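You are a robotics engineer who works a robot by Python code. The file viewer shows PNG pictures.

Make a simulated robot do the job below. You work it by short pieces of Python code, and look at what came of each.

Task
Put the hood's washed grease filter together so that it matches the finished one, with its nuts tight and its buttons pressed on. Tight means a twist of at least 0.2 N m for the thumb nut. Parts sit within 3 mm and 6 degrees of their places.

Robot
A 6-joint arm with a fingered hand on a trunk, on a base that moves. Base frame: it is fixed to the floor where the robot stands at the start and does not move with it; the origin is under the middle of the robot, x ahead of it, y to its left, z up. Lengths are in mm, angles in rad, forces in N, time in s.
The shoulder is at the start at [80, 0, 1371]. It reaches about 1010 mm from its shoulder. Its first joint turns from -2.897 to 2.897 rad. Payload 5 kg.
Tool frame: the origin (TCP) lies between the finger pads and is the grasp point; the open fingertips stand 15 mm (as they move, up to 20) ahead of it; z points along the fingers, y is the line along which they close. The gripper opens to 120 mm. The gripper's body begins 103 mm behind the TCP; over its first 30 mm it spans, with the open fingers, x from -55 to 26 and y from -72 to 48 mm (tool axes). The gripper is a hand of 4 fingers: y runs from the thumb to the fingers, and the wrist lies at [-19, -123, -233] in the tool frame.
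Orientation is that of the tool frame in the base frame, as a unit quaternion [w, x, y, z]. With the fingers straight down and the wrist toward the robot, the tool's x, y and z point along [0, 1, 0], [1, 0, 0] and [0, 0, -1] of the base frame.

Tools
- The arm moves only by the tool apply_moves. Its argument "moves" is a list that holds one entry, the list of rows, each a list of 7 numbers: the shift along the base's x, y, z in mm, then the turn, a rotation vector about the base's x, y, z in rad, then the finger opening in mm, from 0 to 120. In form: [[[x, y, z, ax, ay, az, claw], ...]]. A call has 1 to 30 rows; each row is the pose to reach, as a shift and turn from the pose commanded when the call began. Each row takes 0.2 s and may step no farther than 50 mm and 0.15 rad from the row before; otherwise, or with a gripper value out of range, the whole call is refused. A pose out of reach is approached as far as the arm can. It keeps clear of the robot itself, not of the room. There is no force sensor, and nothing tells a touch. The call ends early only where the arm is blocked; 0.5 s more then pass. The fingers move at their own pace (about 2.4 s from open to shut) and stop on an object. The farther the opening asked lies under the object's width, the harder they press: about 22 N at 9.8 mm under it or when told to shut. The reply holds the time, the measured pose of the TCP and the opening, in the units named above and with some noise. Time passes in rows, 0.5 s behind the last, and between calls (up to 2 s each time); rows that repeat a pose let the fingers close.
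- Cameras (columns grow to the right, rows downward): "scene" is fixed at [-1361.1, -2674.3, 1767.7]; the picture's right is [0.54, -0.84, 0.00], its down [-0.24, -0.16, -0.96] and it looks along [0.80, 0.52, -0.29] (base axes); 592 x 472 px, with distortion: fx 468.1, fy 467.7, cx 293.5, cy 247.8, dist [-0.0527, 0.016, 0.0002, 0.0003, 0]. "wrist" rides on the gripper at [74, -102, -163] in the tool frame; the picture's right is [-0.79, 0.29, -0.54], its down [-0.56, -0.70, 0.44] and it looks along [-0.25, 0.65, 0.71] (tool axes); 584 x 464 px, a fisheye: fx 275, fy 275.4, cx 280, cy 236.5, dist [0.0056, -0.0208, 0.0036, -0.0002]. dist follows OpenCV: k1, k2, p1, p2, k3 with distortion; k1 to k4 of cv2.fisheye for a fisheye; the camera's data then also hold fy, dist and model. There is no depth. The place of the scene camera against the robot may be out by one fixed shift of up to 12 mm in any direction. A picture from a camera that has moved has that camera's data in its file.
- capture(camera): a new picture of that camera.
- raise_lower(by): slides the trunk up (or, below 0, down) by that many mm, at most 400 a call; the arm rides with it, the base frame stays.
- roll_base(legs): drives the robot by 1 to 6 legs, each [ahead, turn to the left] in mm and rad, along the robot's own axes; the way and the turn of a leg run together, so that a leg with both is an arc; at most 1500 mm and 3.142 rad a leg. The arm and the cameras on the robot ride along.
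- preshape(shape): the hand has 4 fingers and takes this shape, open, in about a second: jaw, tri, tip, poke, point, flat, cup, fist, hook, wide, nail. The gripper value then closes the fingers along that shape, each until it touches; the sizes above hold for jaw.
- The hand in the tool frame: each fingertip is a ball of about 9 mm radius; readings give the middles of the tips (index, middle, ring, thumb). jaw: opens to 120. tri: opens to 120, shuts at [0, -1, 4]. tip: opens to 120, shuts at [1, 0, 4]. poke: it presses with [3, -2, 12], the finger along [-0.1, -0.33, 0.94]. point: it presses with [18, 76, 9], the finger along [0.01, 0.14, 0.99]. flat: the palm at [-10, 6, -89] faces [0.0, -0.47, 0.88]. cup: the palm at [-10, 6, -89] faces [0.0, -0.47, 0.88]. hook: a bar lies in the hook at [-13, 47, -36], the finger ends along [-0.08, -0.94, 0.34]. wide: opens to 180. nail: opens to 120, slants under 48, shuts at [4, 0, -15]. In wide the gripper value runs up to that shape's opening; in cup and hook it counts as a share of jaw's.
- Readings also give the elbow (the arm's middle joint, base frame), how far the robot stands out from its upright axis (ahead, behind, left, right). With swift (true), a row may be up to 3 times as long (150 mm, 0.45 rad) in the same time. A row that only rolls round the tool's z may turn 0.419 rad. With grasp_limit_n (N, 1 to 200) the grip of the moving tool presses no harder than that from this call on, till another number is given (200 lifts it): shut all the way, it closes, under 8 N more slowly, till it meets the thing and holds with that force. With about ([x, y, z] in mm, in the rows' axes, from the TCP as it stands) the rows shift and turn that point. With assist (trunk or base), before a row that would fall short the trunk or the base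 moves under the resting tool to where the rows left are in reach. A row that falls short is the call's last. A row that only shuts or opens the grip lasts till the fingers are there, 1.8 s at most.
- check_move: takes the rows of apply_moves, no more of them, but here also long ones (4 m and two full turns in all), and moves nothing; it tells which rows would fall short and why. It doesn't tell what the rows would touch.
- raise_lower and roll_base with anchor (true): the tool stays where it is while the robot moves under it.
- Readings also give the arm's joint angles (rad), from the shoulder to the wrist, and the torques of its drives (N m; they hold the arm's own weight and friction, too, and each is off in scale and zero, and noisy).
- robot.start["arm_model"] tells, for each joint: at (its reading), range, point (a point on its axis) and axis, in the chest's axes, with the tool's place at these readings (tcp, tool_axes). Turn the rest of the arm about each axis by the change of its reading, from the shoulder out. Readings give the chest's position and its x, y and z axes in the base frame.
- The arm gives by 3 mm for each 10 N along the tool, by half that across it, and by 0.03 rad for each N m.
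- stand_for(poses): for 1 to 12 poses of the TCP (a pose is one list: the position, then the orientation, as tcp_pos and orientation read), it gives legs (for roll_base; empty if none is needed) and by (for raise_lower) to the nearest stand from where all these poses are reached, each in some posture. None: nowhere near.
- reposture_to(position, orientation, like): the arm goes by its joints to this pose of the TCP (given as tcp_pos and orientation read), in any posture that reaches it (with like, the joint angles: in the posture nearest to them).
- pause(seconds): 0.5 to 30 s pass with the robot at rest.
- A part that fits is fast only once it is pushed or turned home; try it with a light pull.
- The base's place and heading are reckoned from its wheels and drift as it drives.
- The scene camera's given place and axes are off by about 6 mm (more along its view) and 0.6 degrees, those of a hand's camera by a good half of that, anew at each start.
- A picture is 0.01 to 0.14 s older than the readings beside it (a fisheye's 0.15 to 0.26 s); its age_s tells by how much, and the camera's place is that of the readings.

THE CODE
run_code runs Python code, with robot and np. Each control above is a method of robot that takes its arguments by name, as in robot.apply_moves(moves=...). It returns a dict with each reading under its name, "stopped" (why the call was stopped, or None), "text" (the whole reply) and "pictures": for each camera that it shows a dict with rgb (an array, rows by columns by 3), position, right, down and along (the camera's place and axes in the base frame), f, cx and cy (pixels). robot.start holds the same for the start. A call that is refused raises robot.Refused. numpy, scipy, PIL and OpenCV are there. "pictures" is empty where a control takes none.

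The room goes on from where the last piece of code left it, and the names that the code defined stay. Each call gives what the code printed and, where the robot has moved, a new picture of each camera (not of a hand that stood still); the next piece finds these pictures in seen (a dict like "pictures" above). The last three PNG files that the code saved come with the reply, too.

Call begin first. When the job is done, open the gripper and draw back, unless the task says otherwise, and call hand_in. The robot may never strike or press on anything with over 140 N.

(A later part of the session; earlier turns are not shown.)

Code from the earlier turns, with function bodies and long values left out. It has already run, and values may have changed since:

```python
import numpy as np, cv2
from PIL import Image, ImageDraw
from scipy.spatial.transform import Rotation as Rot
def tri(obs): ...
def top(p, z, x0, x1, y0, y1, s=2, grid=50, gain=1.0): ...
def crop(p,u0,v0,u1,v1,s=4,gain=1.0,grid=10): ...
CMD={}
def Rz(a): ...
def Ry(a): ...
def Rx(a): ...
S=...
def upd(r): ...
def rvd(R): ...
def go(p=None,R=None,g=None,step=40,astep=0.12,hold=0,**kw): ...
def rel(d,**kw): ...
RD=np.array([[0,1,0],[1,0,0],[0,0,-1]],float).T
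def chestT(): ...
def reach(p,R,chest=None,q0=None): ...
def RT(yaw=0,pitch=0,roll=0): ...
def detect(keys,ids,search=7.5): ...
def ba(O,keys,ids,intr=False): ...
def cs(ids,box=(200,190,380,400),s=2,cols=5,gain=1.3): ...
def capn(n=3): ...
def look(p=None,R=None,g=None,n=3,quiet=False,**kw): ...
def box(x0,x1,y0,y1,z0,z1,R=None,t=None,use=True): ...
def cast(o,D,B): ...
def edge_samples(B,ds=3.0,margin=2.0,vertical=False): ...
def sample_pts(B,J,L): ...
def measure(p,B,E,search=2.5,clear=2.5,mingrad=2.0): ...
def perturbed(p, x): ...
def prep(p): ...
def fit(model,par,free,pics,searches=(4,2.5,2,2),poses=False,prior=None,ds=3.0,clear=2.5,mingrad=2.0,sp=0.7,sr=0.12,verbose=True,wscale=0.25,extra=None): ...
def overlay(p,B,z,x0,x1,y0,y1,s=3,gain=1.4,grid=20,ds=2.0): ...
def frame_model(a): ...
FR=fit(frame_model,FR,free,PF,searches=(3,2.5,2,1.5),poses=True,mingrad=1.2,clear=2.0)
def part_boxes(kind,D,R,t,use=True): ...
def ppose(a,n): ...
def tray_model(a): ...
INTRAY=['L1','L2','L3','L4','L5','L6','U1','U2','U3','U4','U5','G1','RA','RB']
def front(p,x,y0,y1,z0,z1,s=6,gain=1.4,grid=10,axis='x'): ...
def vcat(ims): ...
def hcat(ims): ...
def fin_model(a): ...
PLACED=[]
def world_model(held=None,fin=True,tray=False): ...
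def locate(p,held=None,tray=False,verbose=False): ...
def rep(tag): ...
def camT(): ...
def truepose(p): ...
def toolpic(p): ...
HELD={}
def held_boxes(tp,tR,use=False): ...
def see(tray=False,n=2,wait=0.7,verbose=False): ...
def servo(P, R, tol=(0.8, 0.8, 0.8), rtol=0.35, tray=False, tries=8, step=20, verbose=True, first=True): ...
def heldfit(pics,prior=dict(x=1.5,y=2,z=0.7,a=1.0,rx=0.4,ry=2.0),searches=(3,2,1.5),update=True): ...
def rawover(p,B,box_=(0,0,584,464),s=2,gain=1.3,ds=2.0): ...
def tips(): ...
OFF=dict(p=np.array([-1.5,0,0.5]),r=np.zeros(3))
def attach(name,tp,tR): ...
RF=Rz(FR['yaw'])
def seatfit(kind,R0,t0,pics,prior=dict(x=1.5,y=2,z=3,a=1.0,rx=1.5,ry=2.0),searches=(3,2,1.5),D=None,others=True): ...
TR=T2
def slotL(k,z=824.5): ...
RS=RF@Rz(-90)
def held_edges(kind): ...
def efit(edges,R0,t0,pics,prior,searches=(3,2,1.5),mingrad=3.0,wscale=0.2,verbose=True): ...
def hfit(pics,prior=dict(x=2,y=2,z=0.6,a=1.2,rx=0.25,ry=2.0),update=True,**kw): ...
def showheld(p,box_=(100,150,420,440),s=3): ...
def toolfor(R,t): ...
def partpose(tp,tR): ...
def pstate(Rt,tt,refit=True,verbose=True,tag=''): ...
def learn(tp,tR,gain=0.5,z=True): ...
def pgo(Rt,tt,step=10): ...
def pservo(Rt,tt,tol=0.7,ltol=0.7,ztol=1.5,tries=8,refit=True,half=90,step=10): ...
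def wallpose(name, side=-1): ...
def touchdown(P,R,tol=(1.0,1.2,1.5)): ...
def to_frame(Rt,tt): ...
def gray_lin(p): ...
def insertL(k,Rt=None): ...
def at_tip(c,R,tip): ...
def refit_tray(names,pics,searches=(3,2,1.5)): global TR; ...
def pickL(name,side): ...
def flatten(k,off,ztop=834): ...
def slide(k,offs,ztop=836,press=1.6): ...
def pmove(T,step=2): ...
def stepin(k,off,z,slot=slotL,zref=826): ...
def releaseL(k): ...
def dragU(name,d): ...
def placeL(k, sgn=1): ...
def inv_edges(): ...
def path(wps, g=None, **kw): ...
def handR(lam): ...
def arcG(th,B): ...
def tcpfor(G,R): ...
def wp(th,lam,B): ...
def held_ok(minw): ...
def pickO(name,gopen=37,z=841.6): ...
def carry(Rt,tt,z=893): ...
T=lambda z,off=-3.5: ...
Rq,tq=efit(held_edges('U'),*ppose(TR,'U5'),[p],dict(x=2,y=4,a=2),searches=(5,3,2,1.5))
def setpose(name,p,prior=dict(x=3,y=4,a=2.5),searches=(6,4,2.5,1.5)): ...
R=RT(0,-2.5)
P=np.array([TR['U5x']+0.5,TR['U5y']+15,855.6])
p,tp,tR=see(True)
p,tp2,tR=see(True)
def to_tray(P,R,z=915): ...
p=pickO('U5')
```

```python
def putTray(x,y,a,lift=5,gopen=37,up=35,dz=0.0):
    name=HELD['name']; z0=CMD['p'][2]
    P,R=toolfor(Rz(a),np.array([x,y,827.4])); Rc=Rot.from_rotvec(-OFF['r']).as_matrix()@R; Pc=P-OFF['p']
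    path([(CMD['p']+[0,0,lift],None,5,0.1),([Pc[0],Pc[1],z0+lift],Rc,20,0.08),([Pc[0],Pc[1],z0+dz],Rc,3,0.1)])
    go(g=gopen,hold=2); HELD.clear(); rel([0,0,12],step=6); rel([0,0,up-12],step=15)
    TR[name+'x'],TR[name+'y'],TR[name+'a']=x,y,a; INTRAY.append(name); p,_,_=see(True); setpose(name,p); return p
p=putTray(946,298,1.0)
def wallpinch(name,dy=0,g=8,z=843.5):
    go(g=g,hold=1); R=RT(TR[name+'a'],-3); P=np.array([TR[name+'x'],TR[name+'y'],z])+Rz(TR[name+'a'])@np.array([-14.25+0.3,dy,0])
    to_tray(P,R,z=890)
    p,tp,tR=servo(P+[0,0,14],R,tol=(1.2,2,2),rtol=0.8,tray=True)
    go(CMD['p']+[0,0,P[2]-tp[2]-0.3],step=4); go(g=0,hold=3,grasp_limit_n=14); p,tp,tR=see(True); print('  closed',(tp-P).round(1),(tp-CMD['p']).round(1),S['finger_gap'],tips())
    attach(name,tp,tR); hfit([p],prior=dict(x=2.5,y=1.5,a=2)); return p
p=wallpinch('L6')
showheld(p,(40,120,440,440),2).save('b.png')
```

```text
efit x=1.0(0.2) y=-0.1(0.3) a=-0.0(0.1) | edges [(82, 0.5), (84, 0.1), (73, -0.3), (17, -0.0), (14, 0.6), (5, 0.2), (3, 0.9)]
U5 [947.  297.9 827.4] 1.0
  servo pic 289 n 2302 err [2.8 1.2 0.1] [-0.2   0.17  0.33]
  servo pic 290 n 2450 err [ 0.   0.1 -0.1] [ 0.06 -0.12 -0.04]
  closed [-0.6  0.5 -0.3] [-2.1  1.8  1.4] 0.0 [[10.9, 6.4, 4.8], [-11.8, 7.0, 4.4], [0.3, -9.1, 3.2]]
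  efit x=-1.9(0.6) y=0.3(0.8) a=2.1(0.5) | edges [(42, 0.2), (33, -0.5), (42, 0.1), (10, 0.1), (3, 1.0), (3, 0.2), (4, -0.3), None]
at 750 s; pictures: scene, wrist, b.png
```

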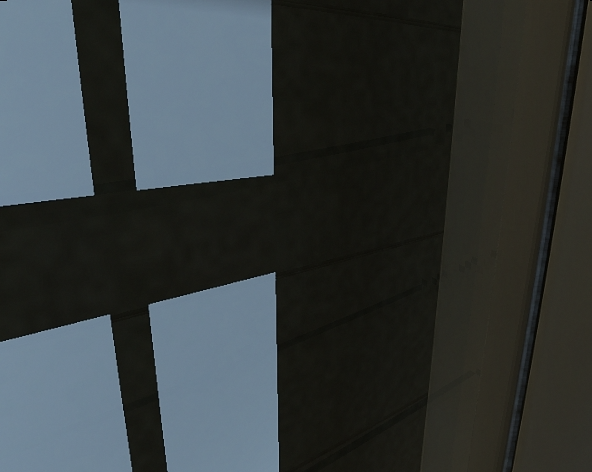

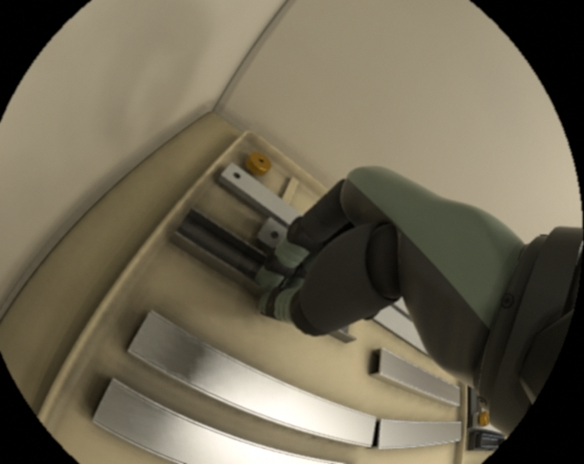

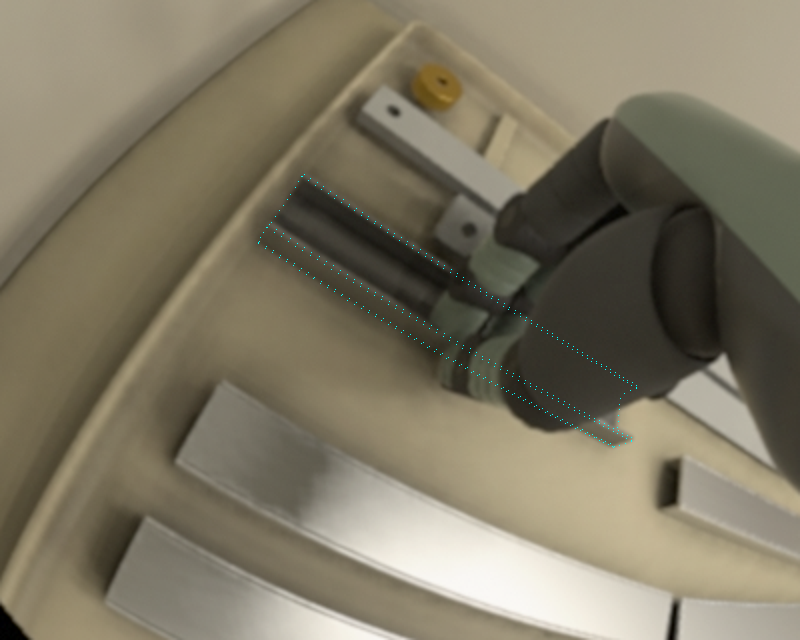

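```python
rel([-23,-8,1.5],step=6); go(g=8,hold=2); HELD.clear(); rel([0,0,14],step=5); rel([0,0,22],step=15)
TR['L6x'],TR['L6y'],TR['L6a']=940,523,1.5; INTRAY.append('L6'); p,_,_=see(True); setpose('L6',p)
overlay(p,tray_model(TR),839.4,820,1130,360,650,s=2.4).save('a.png')
```

```text
efit x=0.3(0.3) y=-0.0(0.7) a=0.8(0.4) | edges [(61, 0.0), (41, 0.1), (75, -0.1), (11, 0.0), (5, 0.2), None, (4, -0.2), None]
L6 [940.3 523.  827.4] 2.3
at 756 s; pictures: scene, wrist, a.png
```

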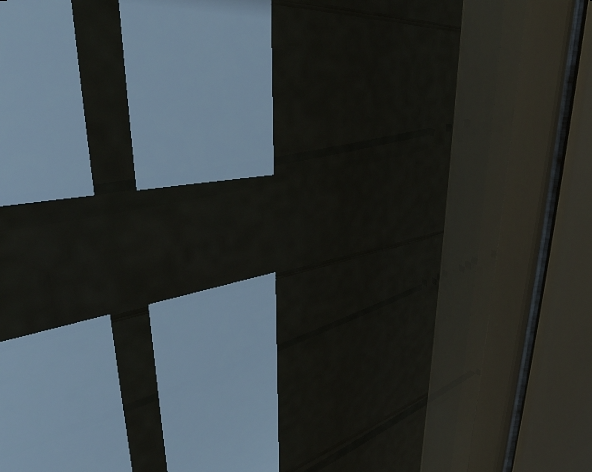

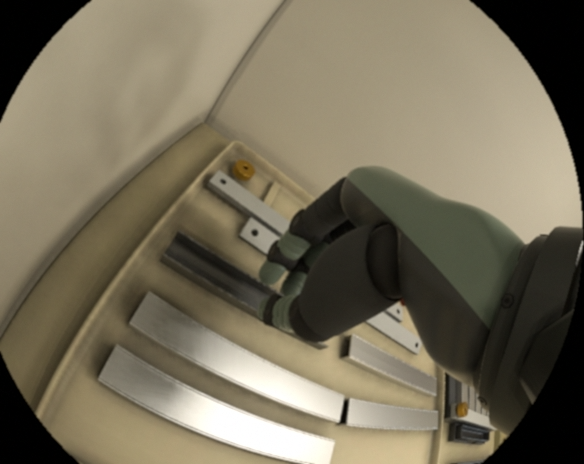

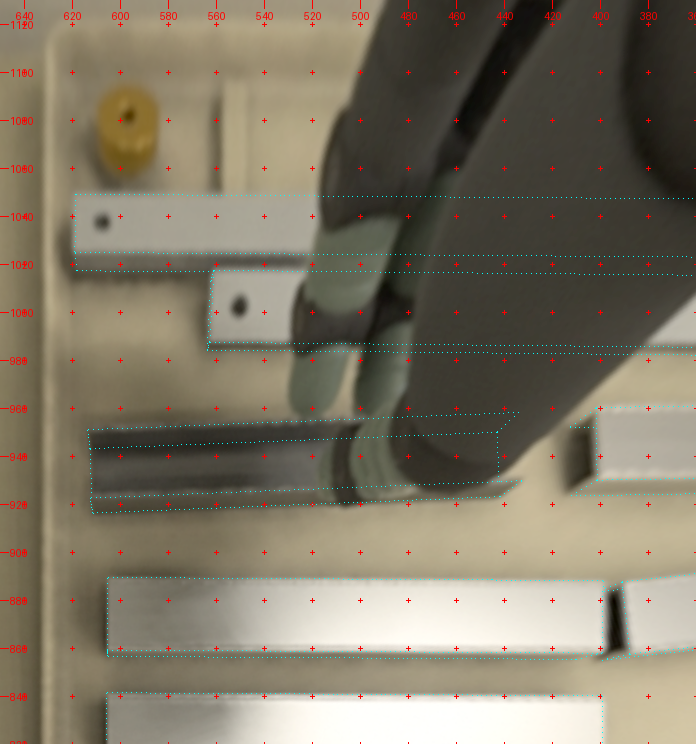

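```python
p=pickO('L6')
showheld(p,(40,120,440,440),2).save('a.png')
carry(RS,slotL(2,856))
p,tp,tR,e,er=pstate(RS,slotL(2,856)); learn(tp,tR)
p,tp,tR,ok=pservo(RS,slotL(2,850),tol=1.5,ltol=1.0)
rawover(p,held_boxes(tp,tR)+frame_model(FR),(20,60,460,440),2,ds=4).save('b.png')
```

```text
{'q': array([-0.4 ,  0.49,  0.  ,  1.12, -0.29, -0.97,  0.47]), 'err': 0.0, 'margin': 1.04, 'elbow': array([ 495.,  359., 1093.]), 'wrist': array([ 807.,  498., 1068.])}
  servo pic 293 n 2538 err [-0.1 -0.  -0.1] [-0.04 -0.    0.11]
  efit x=0.1(0.2) y=0.0(0.5) a=0.0(0.2) | edges [(65, 0.0), (54, 0.1), (69, 0.0), (11, -0.1), (5, 0.0), (5, 0.5), (4, -0.1), (2, 0.1)]
  servo pic 294 n 2396 err [-0.4  0.  -0.2] [-0.08 -0.02  0.11]
  closed [-0.4  0.2  1.3] [-2.   1.6  2.6] 24.1 [[11.2, 20.7, 4.9], [-11.1, 20.2, 5.4], [0.0, -23.4, 3.3]]
  efit x=-2.4(0.2) y=0.2(0.5) a=-0.2(0.2) | edges [(56, 0.1), (61, -0.0), (42, -0.1), (11, -0.1), (5, -0.2), (5, 0.5), (4, -0.3), (7, 0.7)]
  tips in part [array([23.1, 11.3, 11.6]), array([ 22.7, -11. ,  11.1]), array([-21. ,  -0.1,  11. ])]
   pic 296 n 710 z 855.4 err(across,along,up) [ 3.4 -1.3 -0.6] rot [0.4  0.29 0.35] true-cmd [-3.2 -1.9  0.6] inhand [ 0.1 -0.1  0.5]
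   pic 297 n 677 z 849.8 err(across,along,up) [ 1.3  0.5 -0.2] rot [ 0.08 -0.05 -0.02] true-cmd [-2.  -1.4  0.7] inhand [ 0.1 -0.1  0.1]
at 772 s; pictures: scene, wrist, a.png, b.png
```

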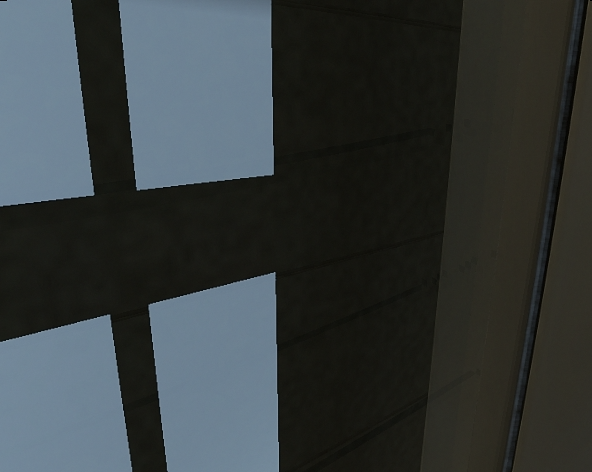

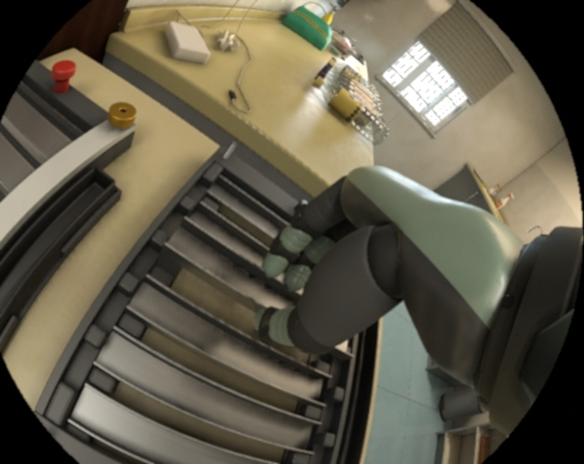

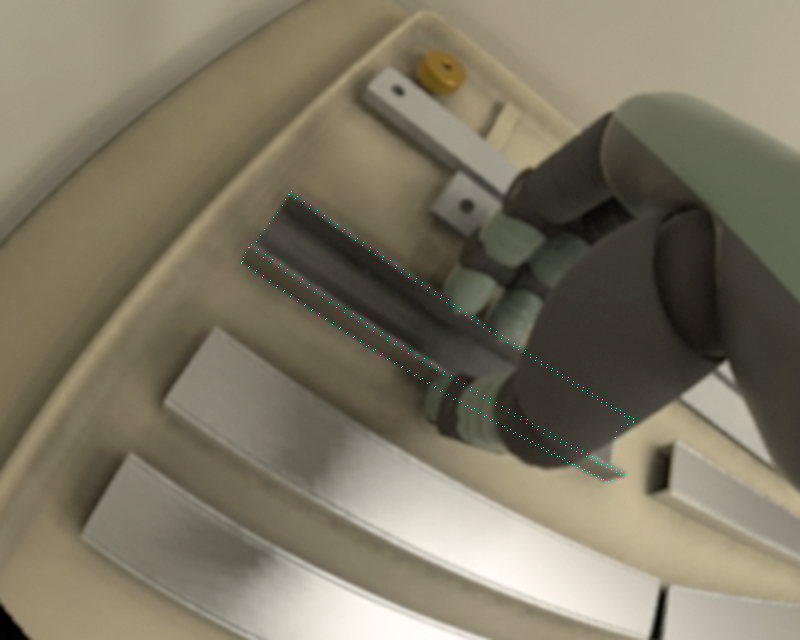

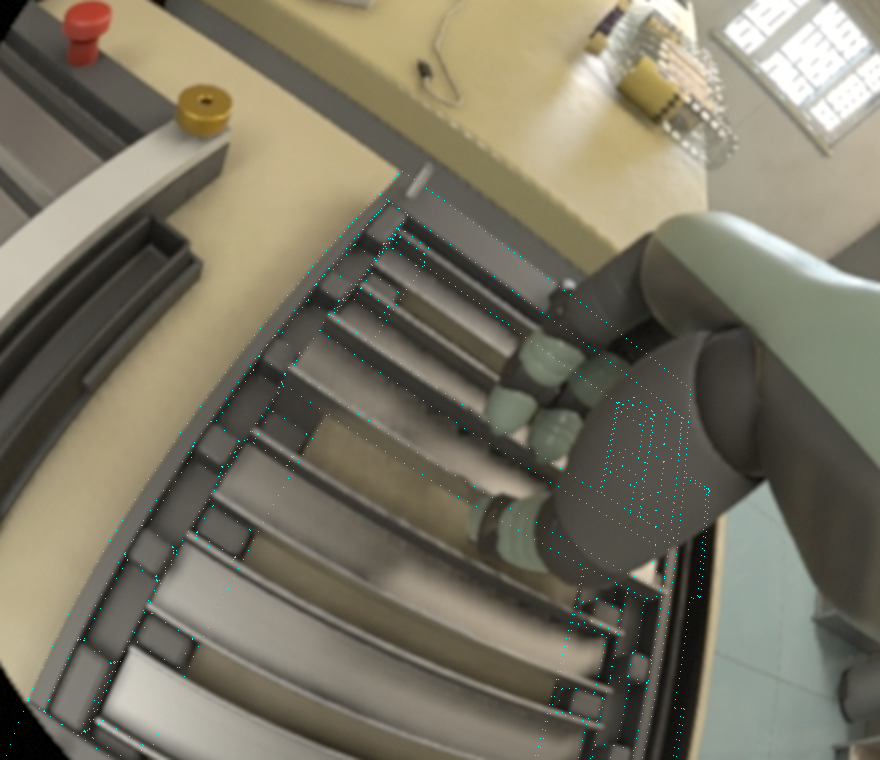

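```python
p,tp,tR,ok=pservo(RS,slotL(2,840),tol=1.0,ltol=1.0,step=4,tries=6)
p,e,er=stepin(2,0,835.5)
rawover(p,held_boxes(*truepose(p))+frame_model(FR),(60,120,400,420),3,ds=5).save('b.png')
```

```text
pic 298 n 695 z 840.4 err(across,along,up) [-0.   0.2  0.4] rot [ 0.07 -0.04  0.05] true-cmd [-2.  -0.8  1.2] inhand [-0.  -0.   0.1]
   pic 299 n 696 z 836.0 err(across,along,up) [ 0.1 -0.2 10. ] rot [ 0.08 -0.01  0.19] true-cmd [-2.4 -0.7  1.5] inhand [0.2 0.  0.1]
      15.29 [7.67, -1.11, 0.4]
at 775 s; pictures: scene, wrist, b.png
```

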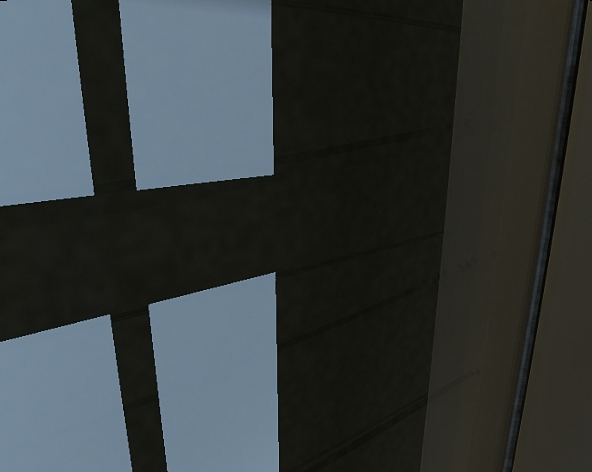

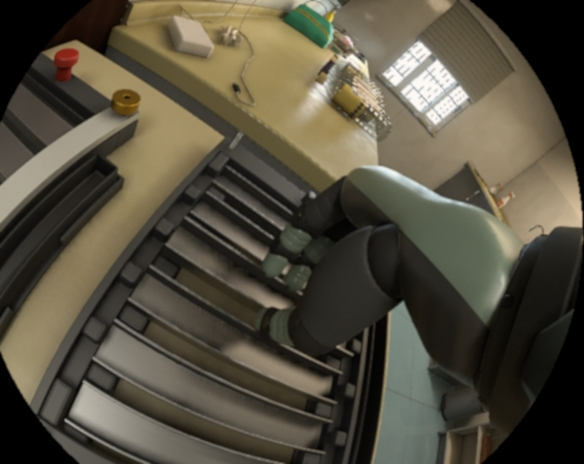

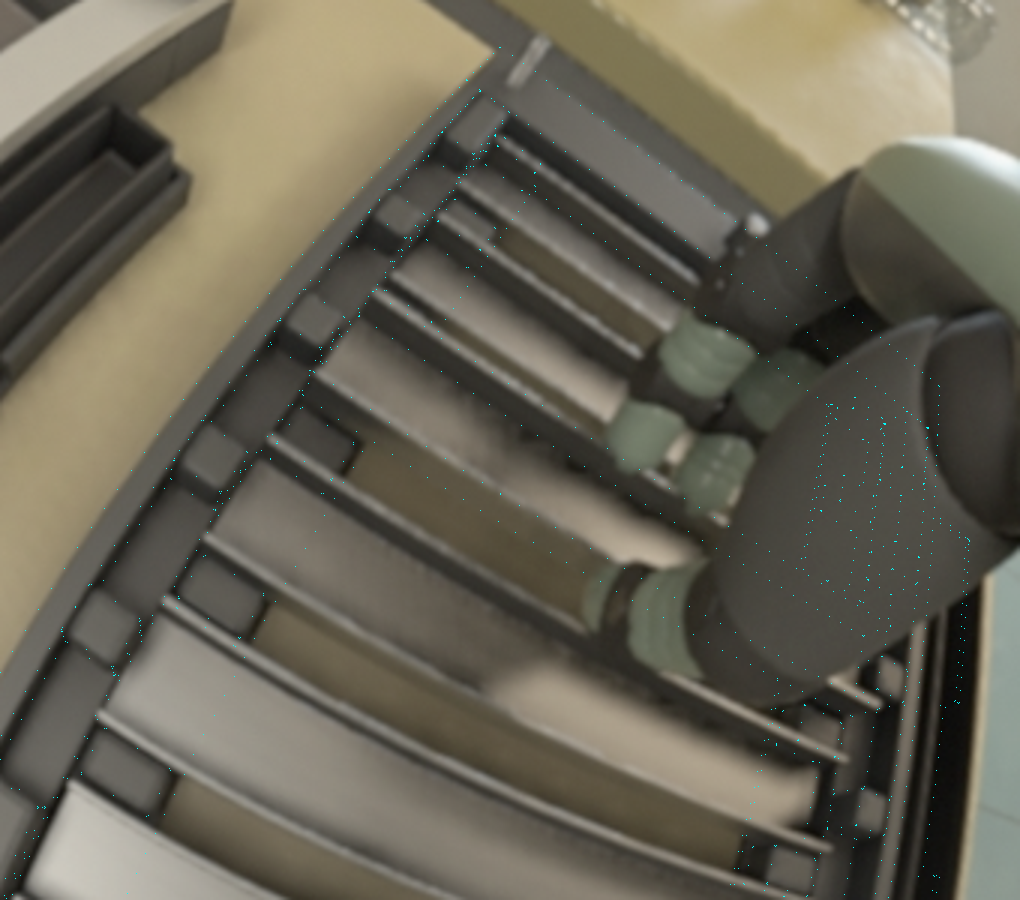

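```python
p,e,er=stepin(2,0,834)
go(g=31.5,hold=2); print(tips()); HELD.clear(); rel([0,0,12],step=4); rel([0,0,30],step=15)
PLACED.append(('L',RS,slotL(2,826))); pa,_,_=see()
efit(held_edges('L'),RS,slotL(2,826),[pa],dict(x=1,y=1,a=1))
rawover(pa,part_boxes('L',dict(TR,Lw=30,th=1.5),RS,slotL(2,826)),(60,120,400,420),3,ds=4).save('b.png')
```

```text
pic 300 n 684 z 834.2 err(across,along,up) [ 0.4 -0.3  8.2] rot [0.07 0.02 0.44] true-cmd [-2.4 -1.1  1.2] inhand [ 0.1 -0.   0.3]
      16.3 [7.97, -0.97, 0.29]
[[12.4, 23.0, 5.0], [-11.6, 25.7, 4.8], [-0.6, -24.4, 2.7]]
  efit x=0.7(0.3) y=-0.2(0.6) a=0.4(0.3) | edges [(31, -0.3), (73, -0.2), (64, 0.6), (10, -0.4), (4, 1.3), (4, 0.5), (4, 1.1), (2, -0.5)]
at 780 s; pictures: scene, wrist, b.png
```

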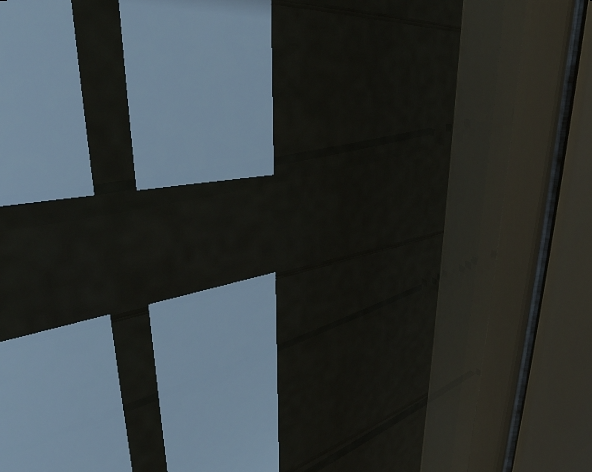

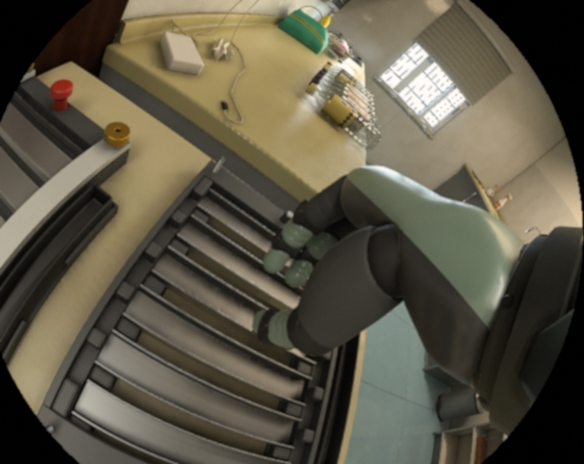

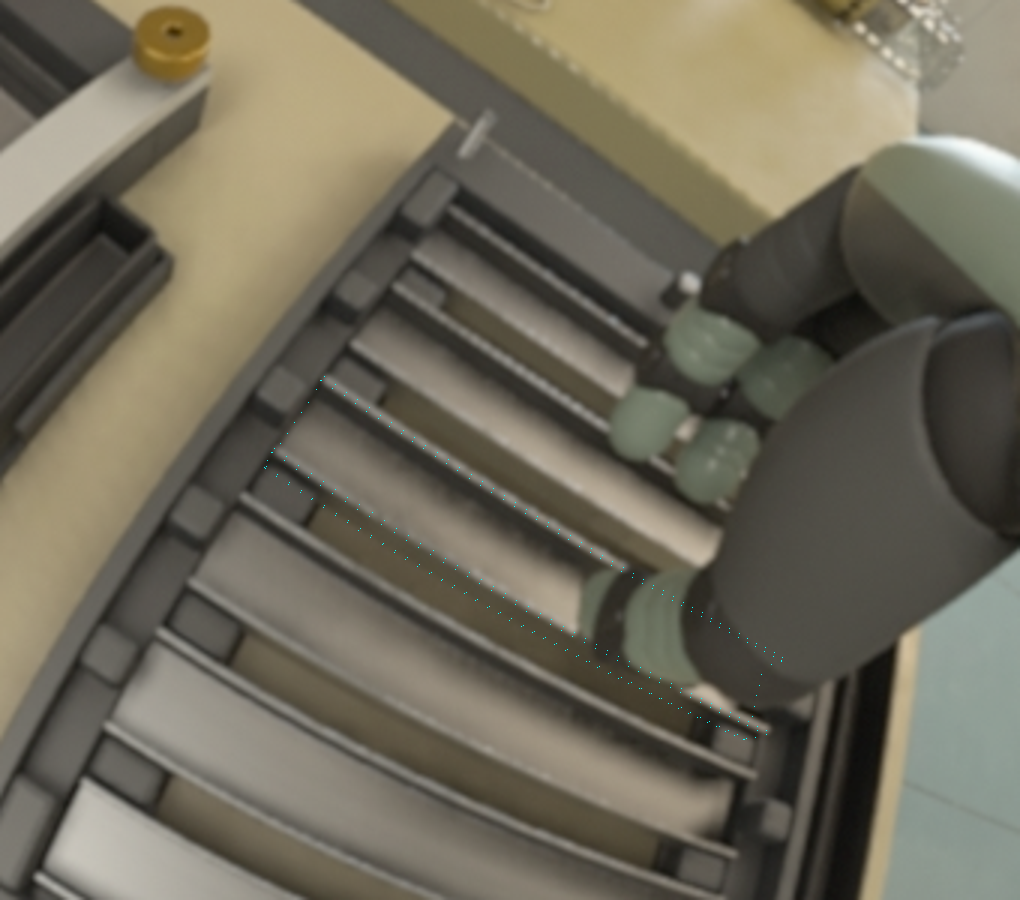

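```python
go([690,-200,905],RT(-90,-3)); p1,_,_=see()
go([760,-190,915],RT(-60,-3)); p2,_,_=see()
for k in range(6): efit(held_edges('L'),RS,slotL(k,826),[pa,p1,p2],dict(x=1,y=1,a=1,z=2,rx=1))
hcat([top(p1,838,570,850,-240,100,2,0,1.4),top(p2,838,570,850,-240,100,2,0,1.4)]).save('a.png')
```

```text
efit x=1.3(0.4) y=0.8(0.5) z=-2.1(0.8) a=0.1(0.3) rx=-0.3(0.7) | edges [(91, 0.9), (289, -0.4), (264, 0.1), (31, 0.1), (13, 0.6), (9, 0.7), (6, 0.7), (3, 0.8)]
  efit x=0.6(0.2) y=-0.6(0.4) z=-0.8(0.6) a=0.0(0.2) rx=-0.0(0.5) | edges [(32, 1.0), (301, -0.4), (289, 0.2), (32, -0.1), (15, -0.8), (5, 0.8), (12, -0.2), (23, 0.0)]
  efit x=0.5(0.2) y=-0.2(0.3) z=-0.6(0.6) a=0.2(0.2) rx=0.1(0.5) | edges [(72, -1.6), (276, -0.1), (284, 0.3), (33, -0.0), (13, 0.3), (9, 1.7), (12, -0.1), (15, -0.0)]
  efit x=-0.8(0.2) y=0.3(0.3) z=-0.4(0.5) a=0.1(0.2) rx=0.4(0.5) | edges [(134, -0.5), (205, -0.0), (161, 0.5), (33, 0.1), (10, 0.9), (4, 0.8), (12, 0.3), (13, 0.0)]
  efit x=0.4(0.2) y=0.5(0.4) z=-0.6(1.2) a=-1.2(0.2) rx=0.3(0.8) | edges [(47, -0.3), (77, 0.1), (65, 0.6), (21, 0.2), (3, -1.0), (5, 1.0), (7, 1.4), (13, -0.0)]
  efit x=-0.5(0.4) y=-0.4(0.4) z=-0.1(1.9) a=-0.0(0.4) rx=0.1(1.0) | edges [(49, -0.1), (45, 0.6), (41, 0.8), (11, -0.2), (5, -0.1), None, (4, -1.1), None]
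at 784 s; pictures: scene, wrist, a.png
```

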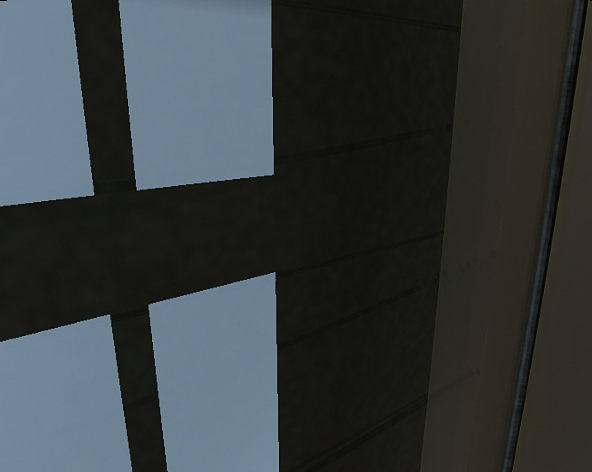

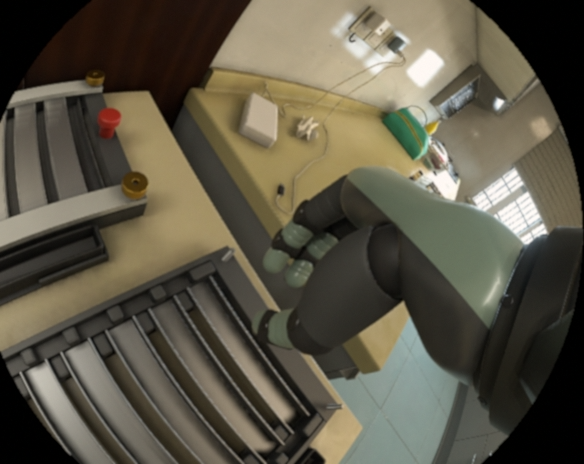

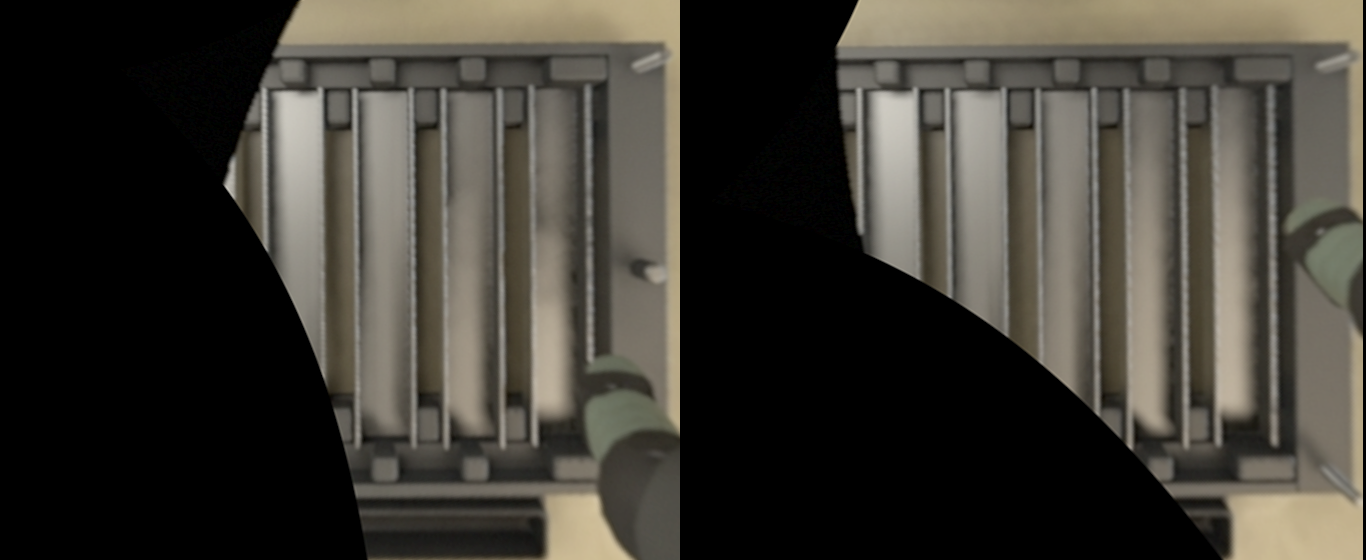

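```python
def slotU(k,z=835.3): return np.array([FR['x'],FR['y'],z])+RF@np.array([0,k*44,0])
print({k:round(float(v),1) for k,v in FR.items()})
p=pickO('U5')
carry(RS,slotU(-2,860))
p,tp,tR,e,er=pstate(RS,slotU(-2,860)); learn(tp,tR)
p,tp,tR,ok=pservo(RS,slotU(-2,850),tol=0.9,ltol=0.6)
rawover(p,held_boxes(tp,tR),(60,120,400,420),3,ds=4).save('b.png')
```

```text
{'x': 716.2, 'y': -69.4, 'z': 822.3, 'yaw': 0.5, 'Lo': 110.1, 'Li': 104.1, 'Wi': 132.3, 'Wo': 160.0, 'ht': 22.0, 'he': 22.1, 'Xu': 91.3, 'hu': 10.1, 'Xl': 69.9, 'hl': 1.8, 'Xut': 91.8, 'hut': 21.6, 'Xlt': 72.9, 'Xlo': 88.4, 'hlt': 11.6, 'p': 44.0, 'wt': 11.5, 'g0': 111.9, 'g1': 142.4, 'gw': 103.6, 'gh': 13.2, 'gt': 2.5, 'gg': 31.9, 'gf': 5.8}
{'q': array([-0.  ,  0.37,  0.  ,  1.32,  0.  , -0.99, -0.  ]), 'err': 0.0, 'margin': 1.02, 'elbow': array([ 471.,  271., 1068.]), 'wrist': array([ 813.,  276., 1068.])}
  servo pic 304 n 2038 err [-0.3  1.7 -0.6] [0.35 0.49 0.04]
  servo pic 305 n 2057 err [-0.5  1.1  0.1] [0.01 0.1  0.02]
  efit x=0.0(0.2) y=-0.1(0.3) a=-0.1(0.1) | edges [(72, 0.6), (78, 0.1), (73, -0.2), (17, -0.0), (15, -1.0), (4, 0.4), (4, 1.0)]
  servo pic 306 n 2023 err [ 0.2 -0.2  0.1] [0.02 0.08 0.1 ]
  closed [-0.1 -0.5  1.5] [-2.7  0.4  2.6] 25.6 [[11.1, 21.1, 4.7], [-11.8, 21.4, 4.1], [-0.8, -23.3, 2.6]]
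  efit x=-0.7(0.2) y=0.1(0.3) a=0.3(0.1) | edges [(64, 0.8), (81, 0.1), (54, -0.3), (17, 0.0), (5, -1.0), (4, -0.2), (4, 0.4)]
  tips in part [array([22.3, 10.5, 12.1]), array([ 22.4, -12.5,  12.7]), array([-22.2,  -1.2,  12. ])]
LOST THE PART [[11.0, 5.1, 3.5], [-10.6, 4.0, 3.6], [-1.3, -4.5, 2.6]]
Traceback (most recent call last):
  File "code106", line 4, in <module>
    carry(RS,slotU(-2,860))
    ~~~~~^^^^^^^^^^^^^^^^^^
  File "code83", line 19, in carry
    held_ok(38)
    ~~~~~~~^^^^
  File "code80", line 4, in held_ok
    if w<minw: print('LOST THE PART',t); raise Fail()
                                         ^^^^^^^^^^^^
Fail
at 802 s; pictures: scene, wrist
```

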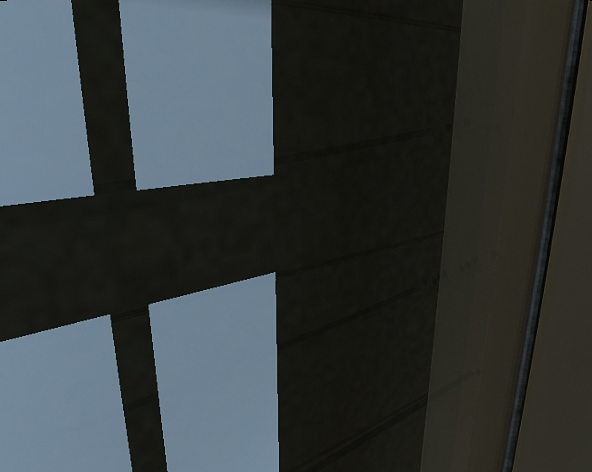

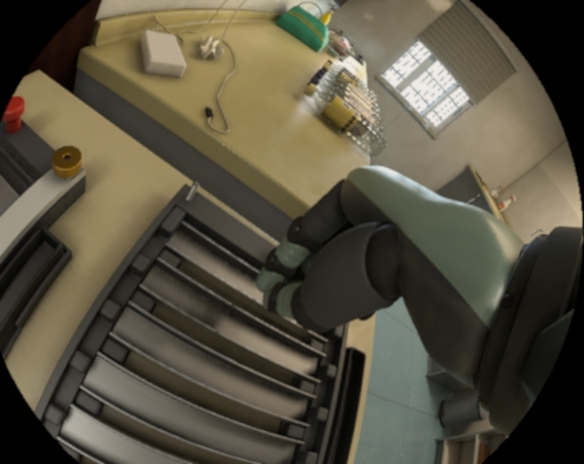

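```python
HELD.clear()
go([716,-150,930]); go([740,120,950],RT(-45,-3)); p1,_,_=see()
go([800,200,950],RT(0,-3)); p2,_,_=see(True)
hcat([Image.fromarray(p1['rgb']),Image.fromarray(p2['rgb'])]).save('a.png')
```

```text
at 808 s; pictures: scene, wrist, a.png
```

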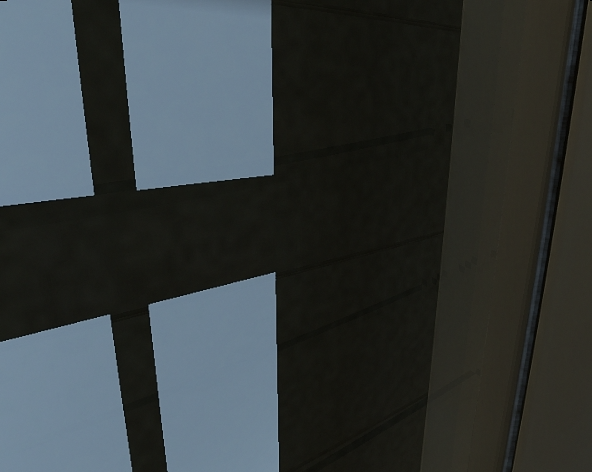

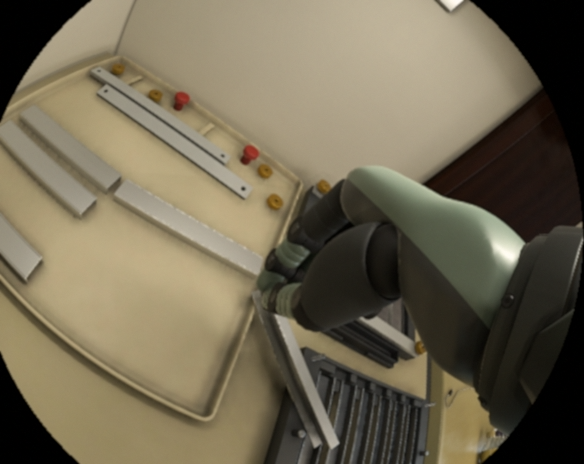

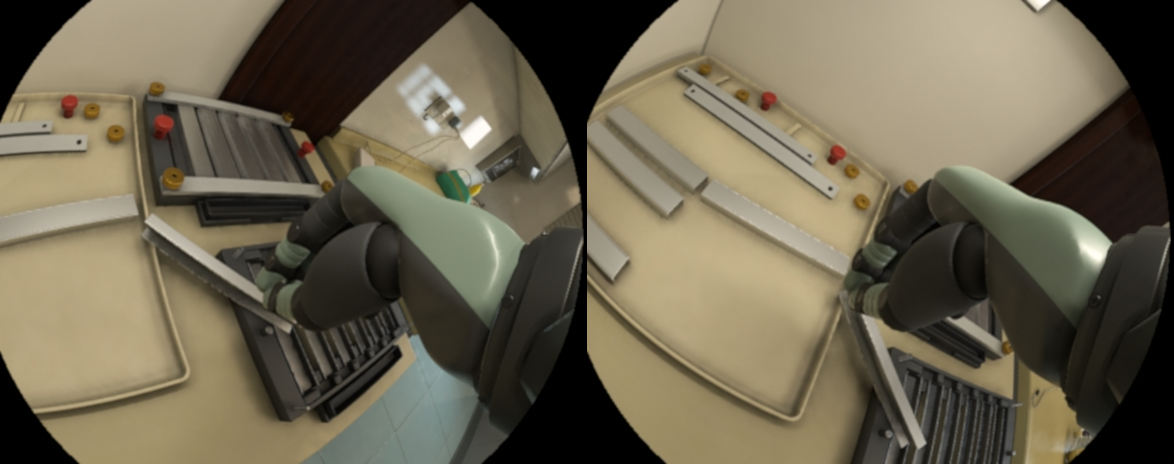

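```python
go([720,60,925],RT(-40,-3)); p3,_,_=see()
hcat([top(q,850,660,920,10,250,2,20,1.4) for q in (p1,p2,p3)]).save('a.png')
hcat([crop(p1,120,190,330,360,3,1.3),crop(p2,230,270,380,464,3,1.3)]).save('b.png')
```

```text
at 811 s; pictures: scene, wrist, a.png, b.png
```

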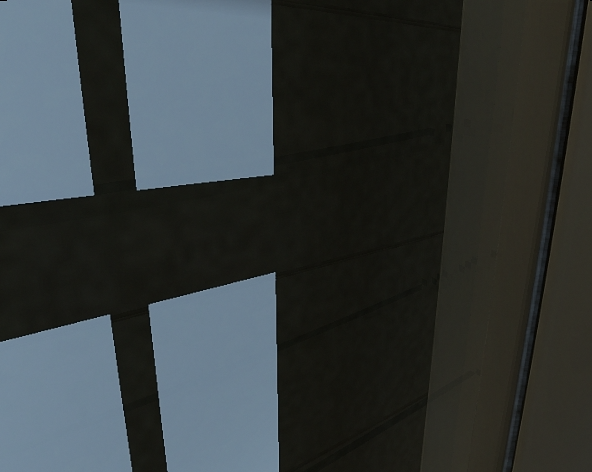

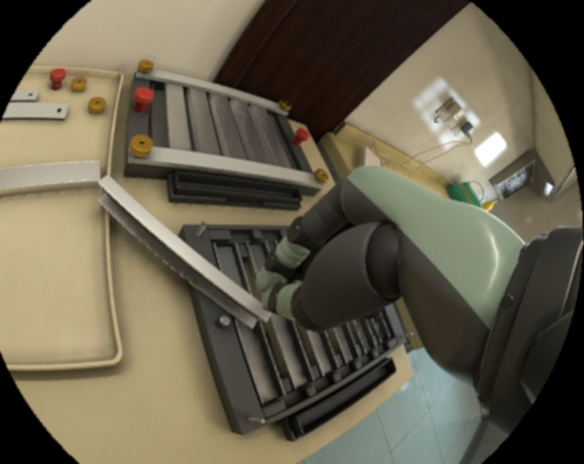

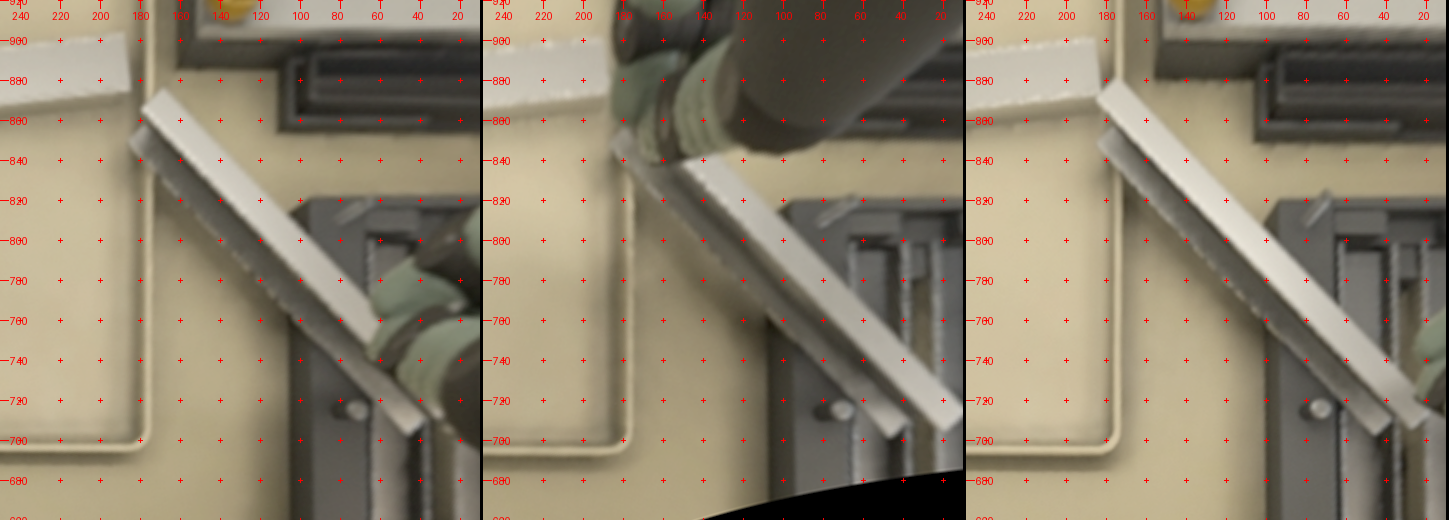

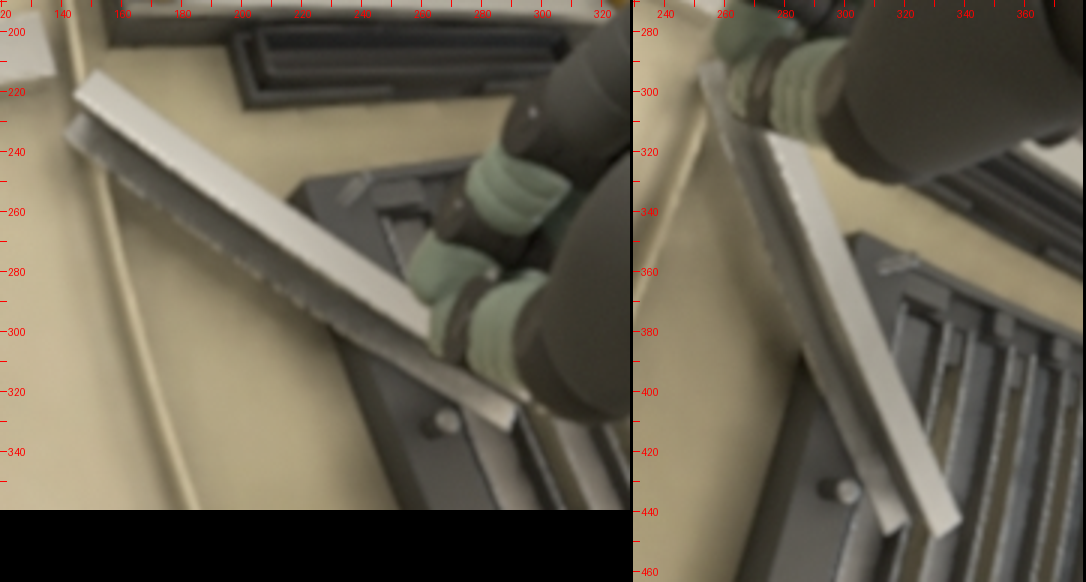

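```python
w,l,h=15.1,103.3,12.0
EDS=[((-w,-l+2,0),(-w,l-2,0),None,1.0),((-w,-l+2,h),(-w,l-2,h),None,1.0),((w,-l+2,0),(w,l-2,0),None,0.7),((-w,l,2),(-w,l,h-2),None,1),((-w,-l,2),(-w,-l,h-2),None,1),((w,-l,2),(w,-l,h-2),None,1),((w,l,2),(w,l,h-2),None,1)]
A,_=tri([(p1,(144.5,221)),(p3,(99,181))]); print(A,_)
B_,_=tri([(p2,(332,448.5)),(p3,(265,323))]); print(B_,_)
Rq=Rz(-45.5)@Ry(90); tq=(A+B_)/2-[0,0,15]; print(tq)
Rq,tq=efit(EDS,Rq,tq,[p1,p2,p3],dict(x=3,y=4,z=4,a=2,rx=2,ry=3),searches=(6,4,3,2,1.5)); print(tq,Rq.round(3))
hcat([rawover(q,part_boxes('U',dict(TR,th=1.5),Rq,tq),b,2) for q,b in ((p1,(120,190,330,360)),(p2,(230,270,380,464)),(p3,(80,160,300,350)))]).save('a.png')
```

```text
[853.694 184.54  871.185] [array([ 0.3, -0.6]), array([-0.4,  0.6])]
[701.526  53.183 885.6  ] [array([-0.3,  0.6]), array([-0.1, -0.8])]
[777.61  118.861 863.393]
  efit x=-2.1(0.9) y=-5.0(0.8) z=-0.9(0.6) a=2.3(0.8) rx=-0.5(0.5) ry=-3.3(0.5) | edges [(299, 0.4), (300, -0.9), (280, 0.5), (11, -0.8), (2, 1.4), (5, 0.4), (11, -1.0)]
[773.434 116.022 865.509] [[ 0.068  0.706  0.705]
 [-0.013  0.707 -0.707]
 [-0.998  0.04   0.057]]
at 811 s; pictures: a.png
```

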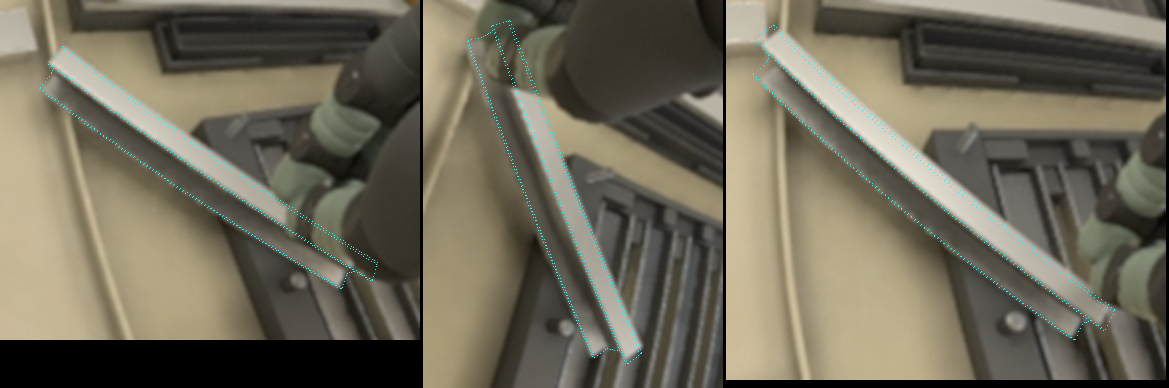

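```python
Rq=Rz(-45.5)@Rx(-1.4)@Ry(90); tq=np.array([774,110,859.5])
Rq,tq=efit(EDS,Rq,tq,[p1,p2,p3],dict(x=0.7,y=4,z=4,a=0.3,rx=2,ry=0.5),searches=(7,5,3,2,1.5)); print(tq,Rq.round(3))
hcat([rawover(q,part_boxes('U',dict(TR,th=1.5),Rq,tq),b,2) for q,b in ((p1,(120,190,330,360)),(p2,(230,270,380,464)),(p3,(80,160,300,350)))]).save('a.png')
print([ (q['dx'].round(2),q['n']) for q in (p1,p2,p3)])
```

```text
efit x=-0.2(0.5) y=5.9(0.5) z=-1.7(0.3) a=0.0(0.3) rx=1.4(0.2) ry=-1.0(0.3) | edges [(304, 0.3), (299, -1.2), (303, -0.1), (12, -0.4), (5, 0.3), (5, -0.2), (13, 0.6)]
[777.004 115.314 859.563] [[-0.005  0.73   0.684]
 [-0.029  0.683 -0.73 ]
 [-1.    -0.024  0.018]]
[(array([ 0.2 ,  0.33, -0.43,  0.04,  0.12, -0.01]), 1002), (array([ 0.14,  0.28,  0.18, -0.09,  0.14,  0.03]), 3144), (array([ 1.14, -0.21,  0.44,  0.01, -0.03, -0.03]), 1146)]
at 811 s; pictures: a.png
```

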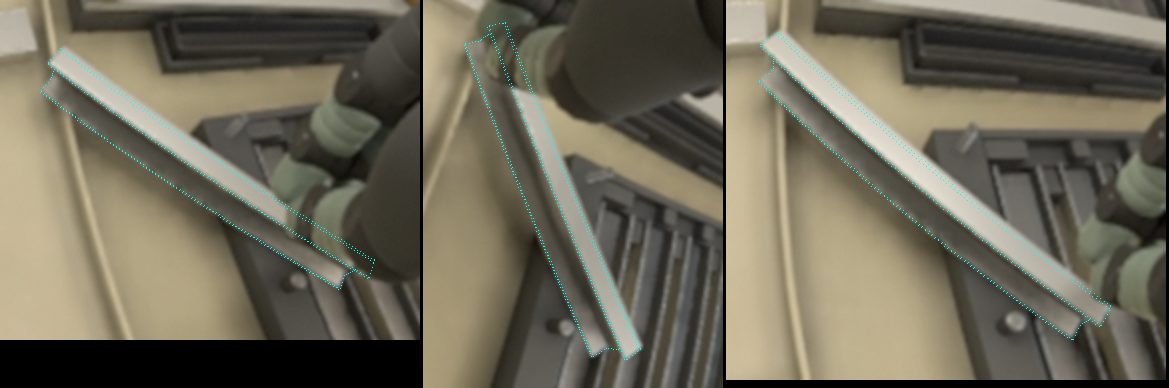

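```python
U5pose=(Rq,tq); c=tq+Rq@[0,0,6]; R=RT(-46.9,-3); P=np.array([c[0],c[1],864.5]); print(P,reach(P,R))
go(g=28,hold=1); go([P[0],P[1],925],R)
p4,tp,tR=servo(P+[0,0,30],R,tol=(1.5,1.5,2),rtol=0.8)
Rq,tq=efit(EDS,Rq,tq,[p1,p2,p3,p4],dict(x=0.7,y=2,z=2,a=0.3,rx=1,ry=0.5),searches=(3,2,1.5)); print(tq)
rawover(p4,part_boxes('U',dict(TR,th=1.5),Rq,tq),(60,120,400,420),3,ds=4).save('a.png')
```

```text
[781.106 110.937 864.5  ] {'q': array([ 0.2 ,  0.04,  0.  ,  1.82, -0.41, -1.3 ,  0.63]), 'err': 0.0, 'margin': 0.71, 'elbow': array([ 344.,  257., 1028.]), 'wrist': array([ 675.,  196., 1091.])}
  servo pic 311 n 860 err [ 0.1 -1.1 -0.1] [-0.05 -0.08  0.03]
  efit x=-0.2(0.5) y=0.1(0.4) z=-0.0(0.3) a=0.1(0.3) rx=-0.1(0.2) ry=-0.7(0.3) | edges [(381, 0.3), (375, -1.2), (380, 0.2), (17, -0.7), (10, 0.6), (9, -0.0), (18, 0.3)]
[777.072 115.423 859.724]
at 815 s; pictures: scene, wrist, a.png
```

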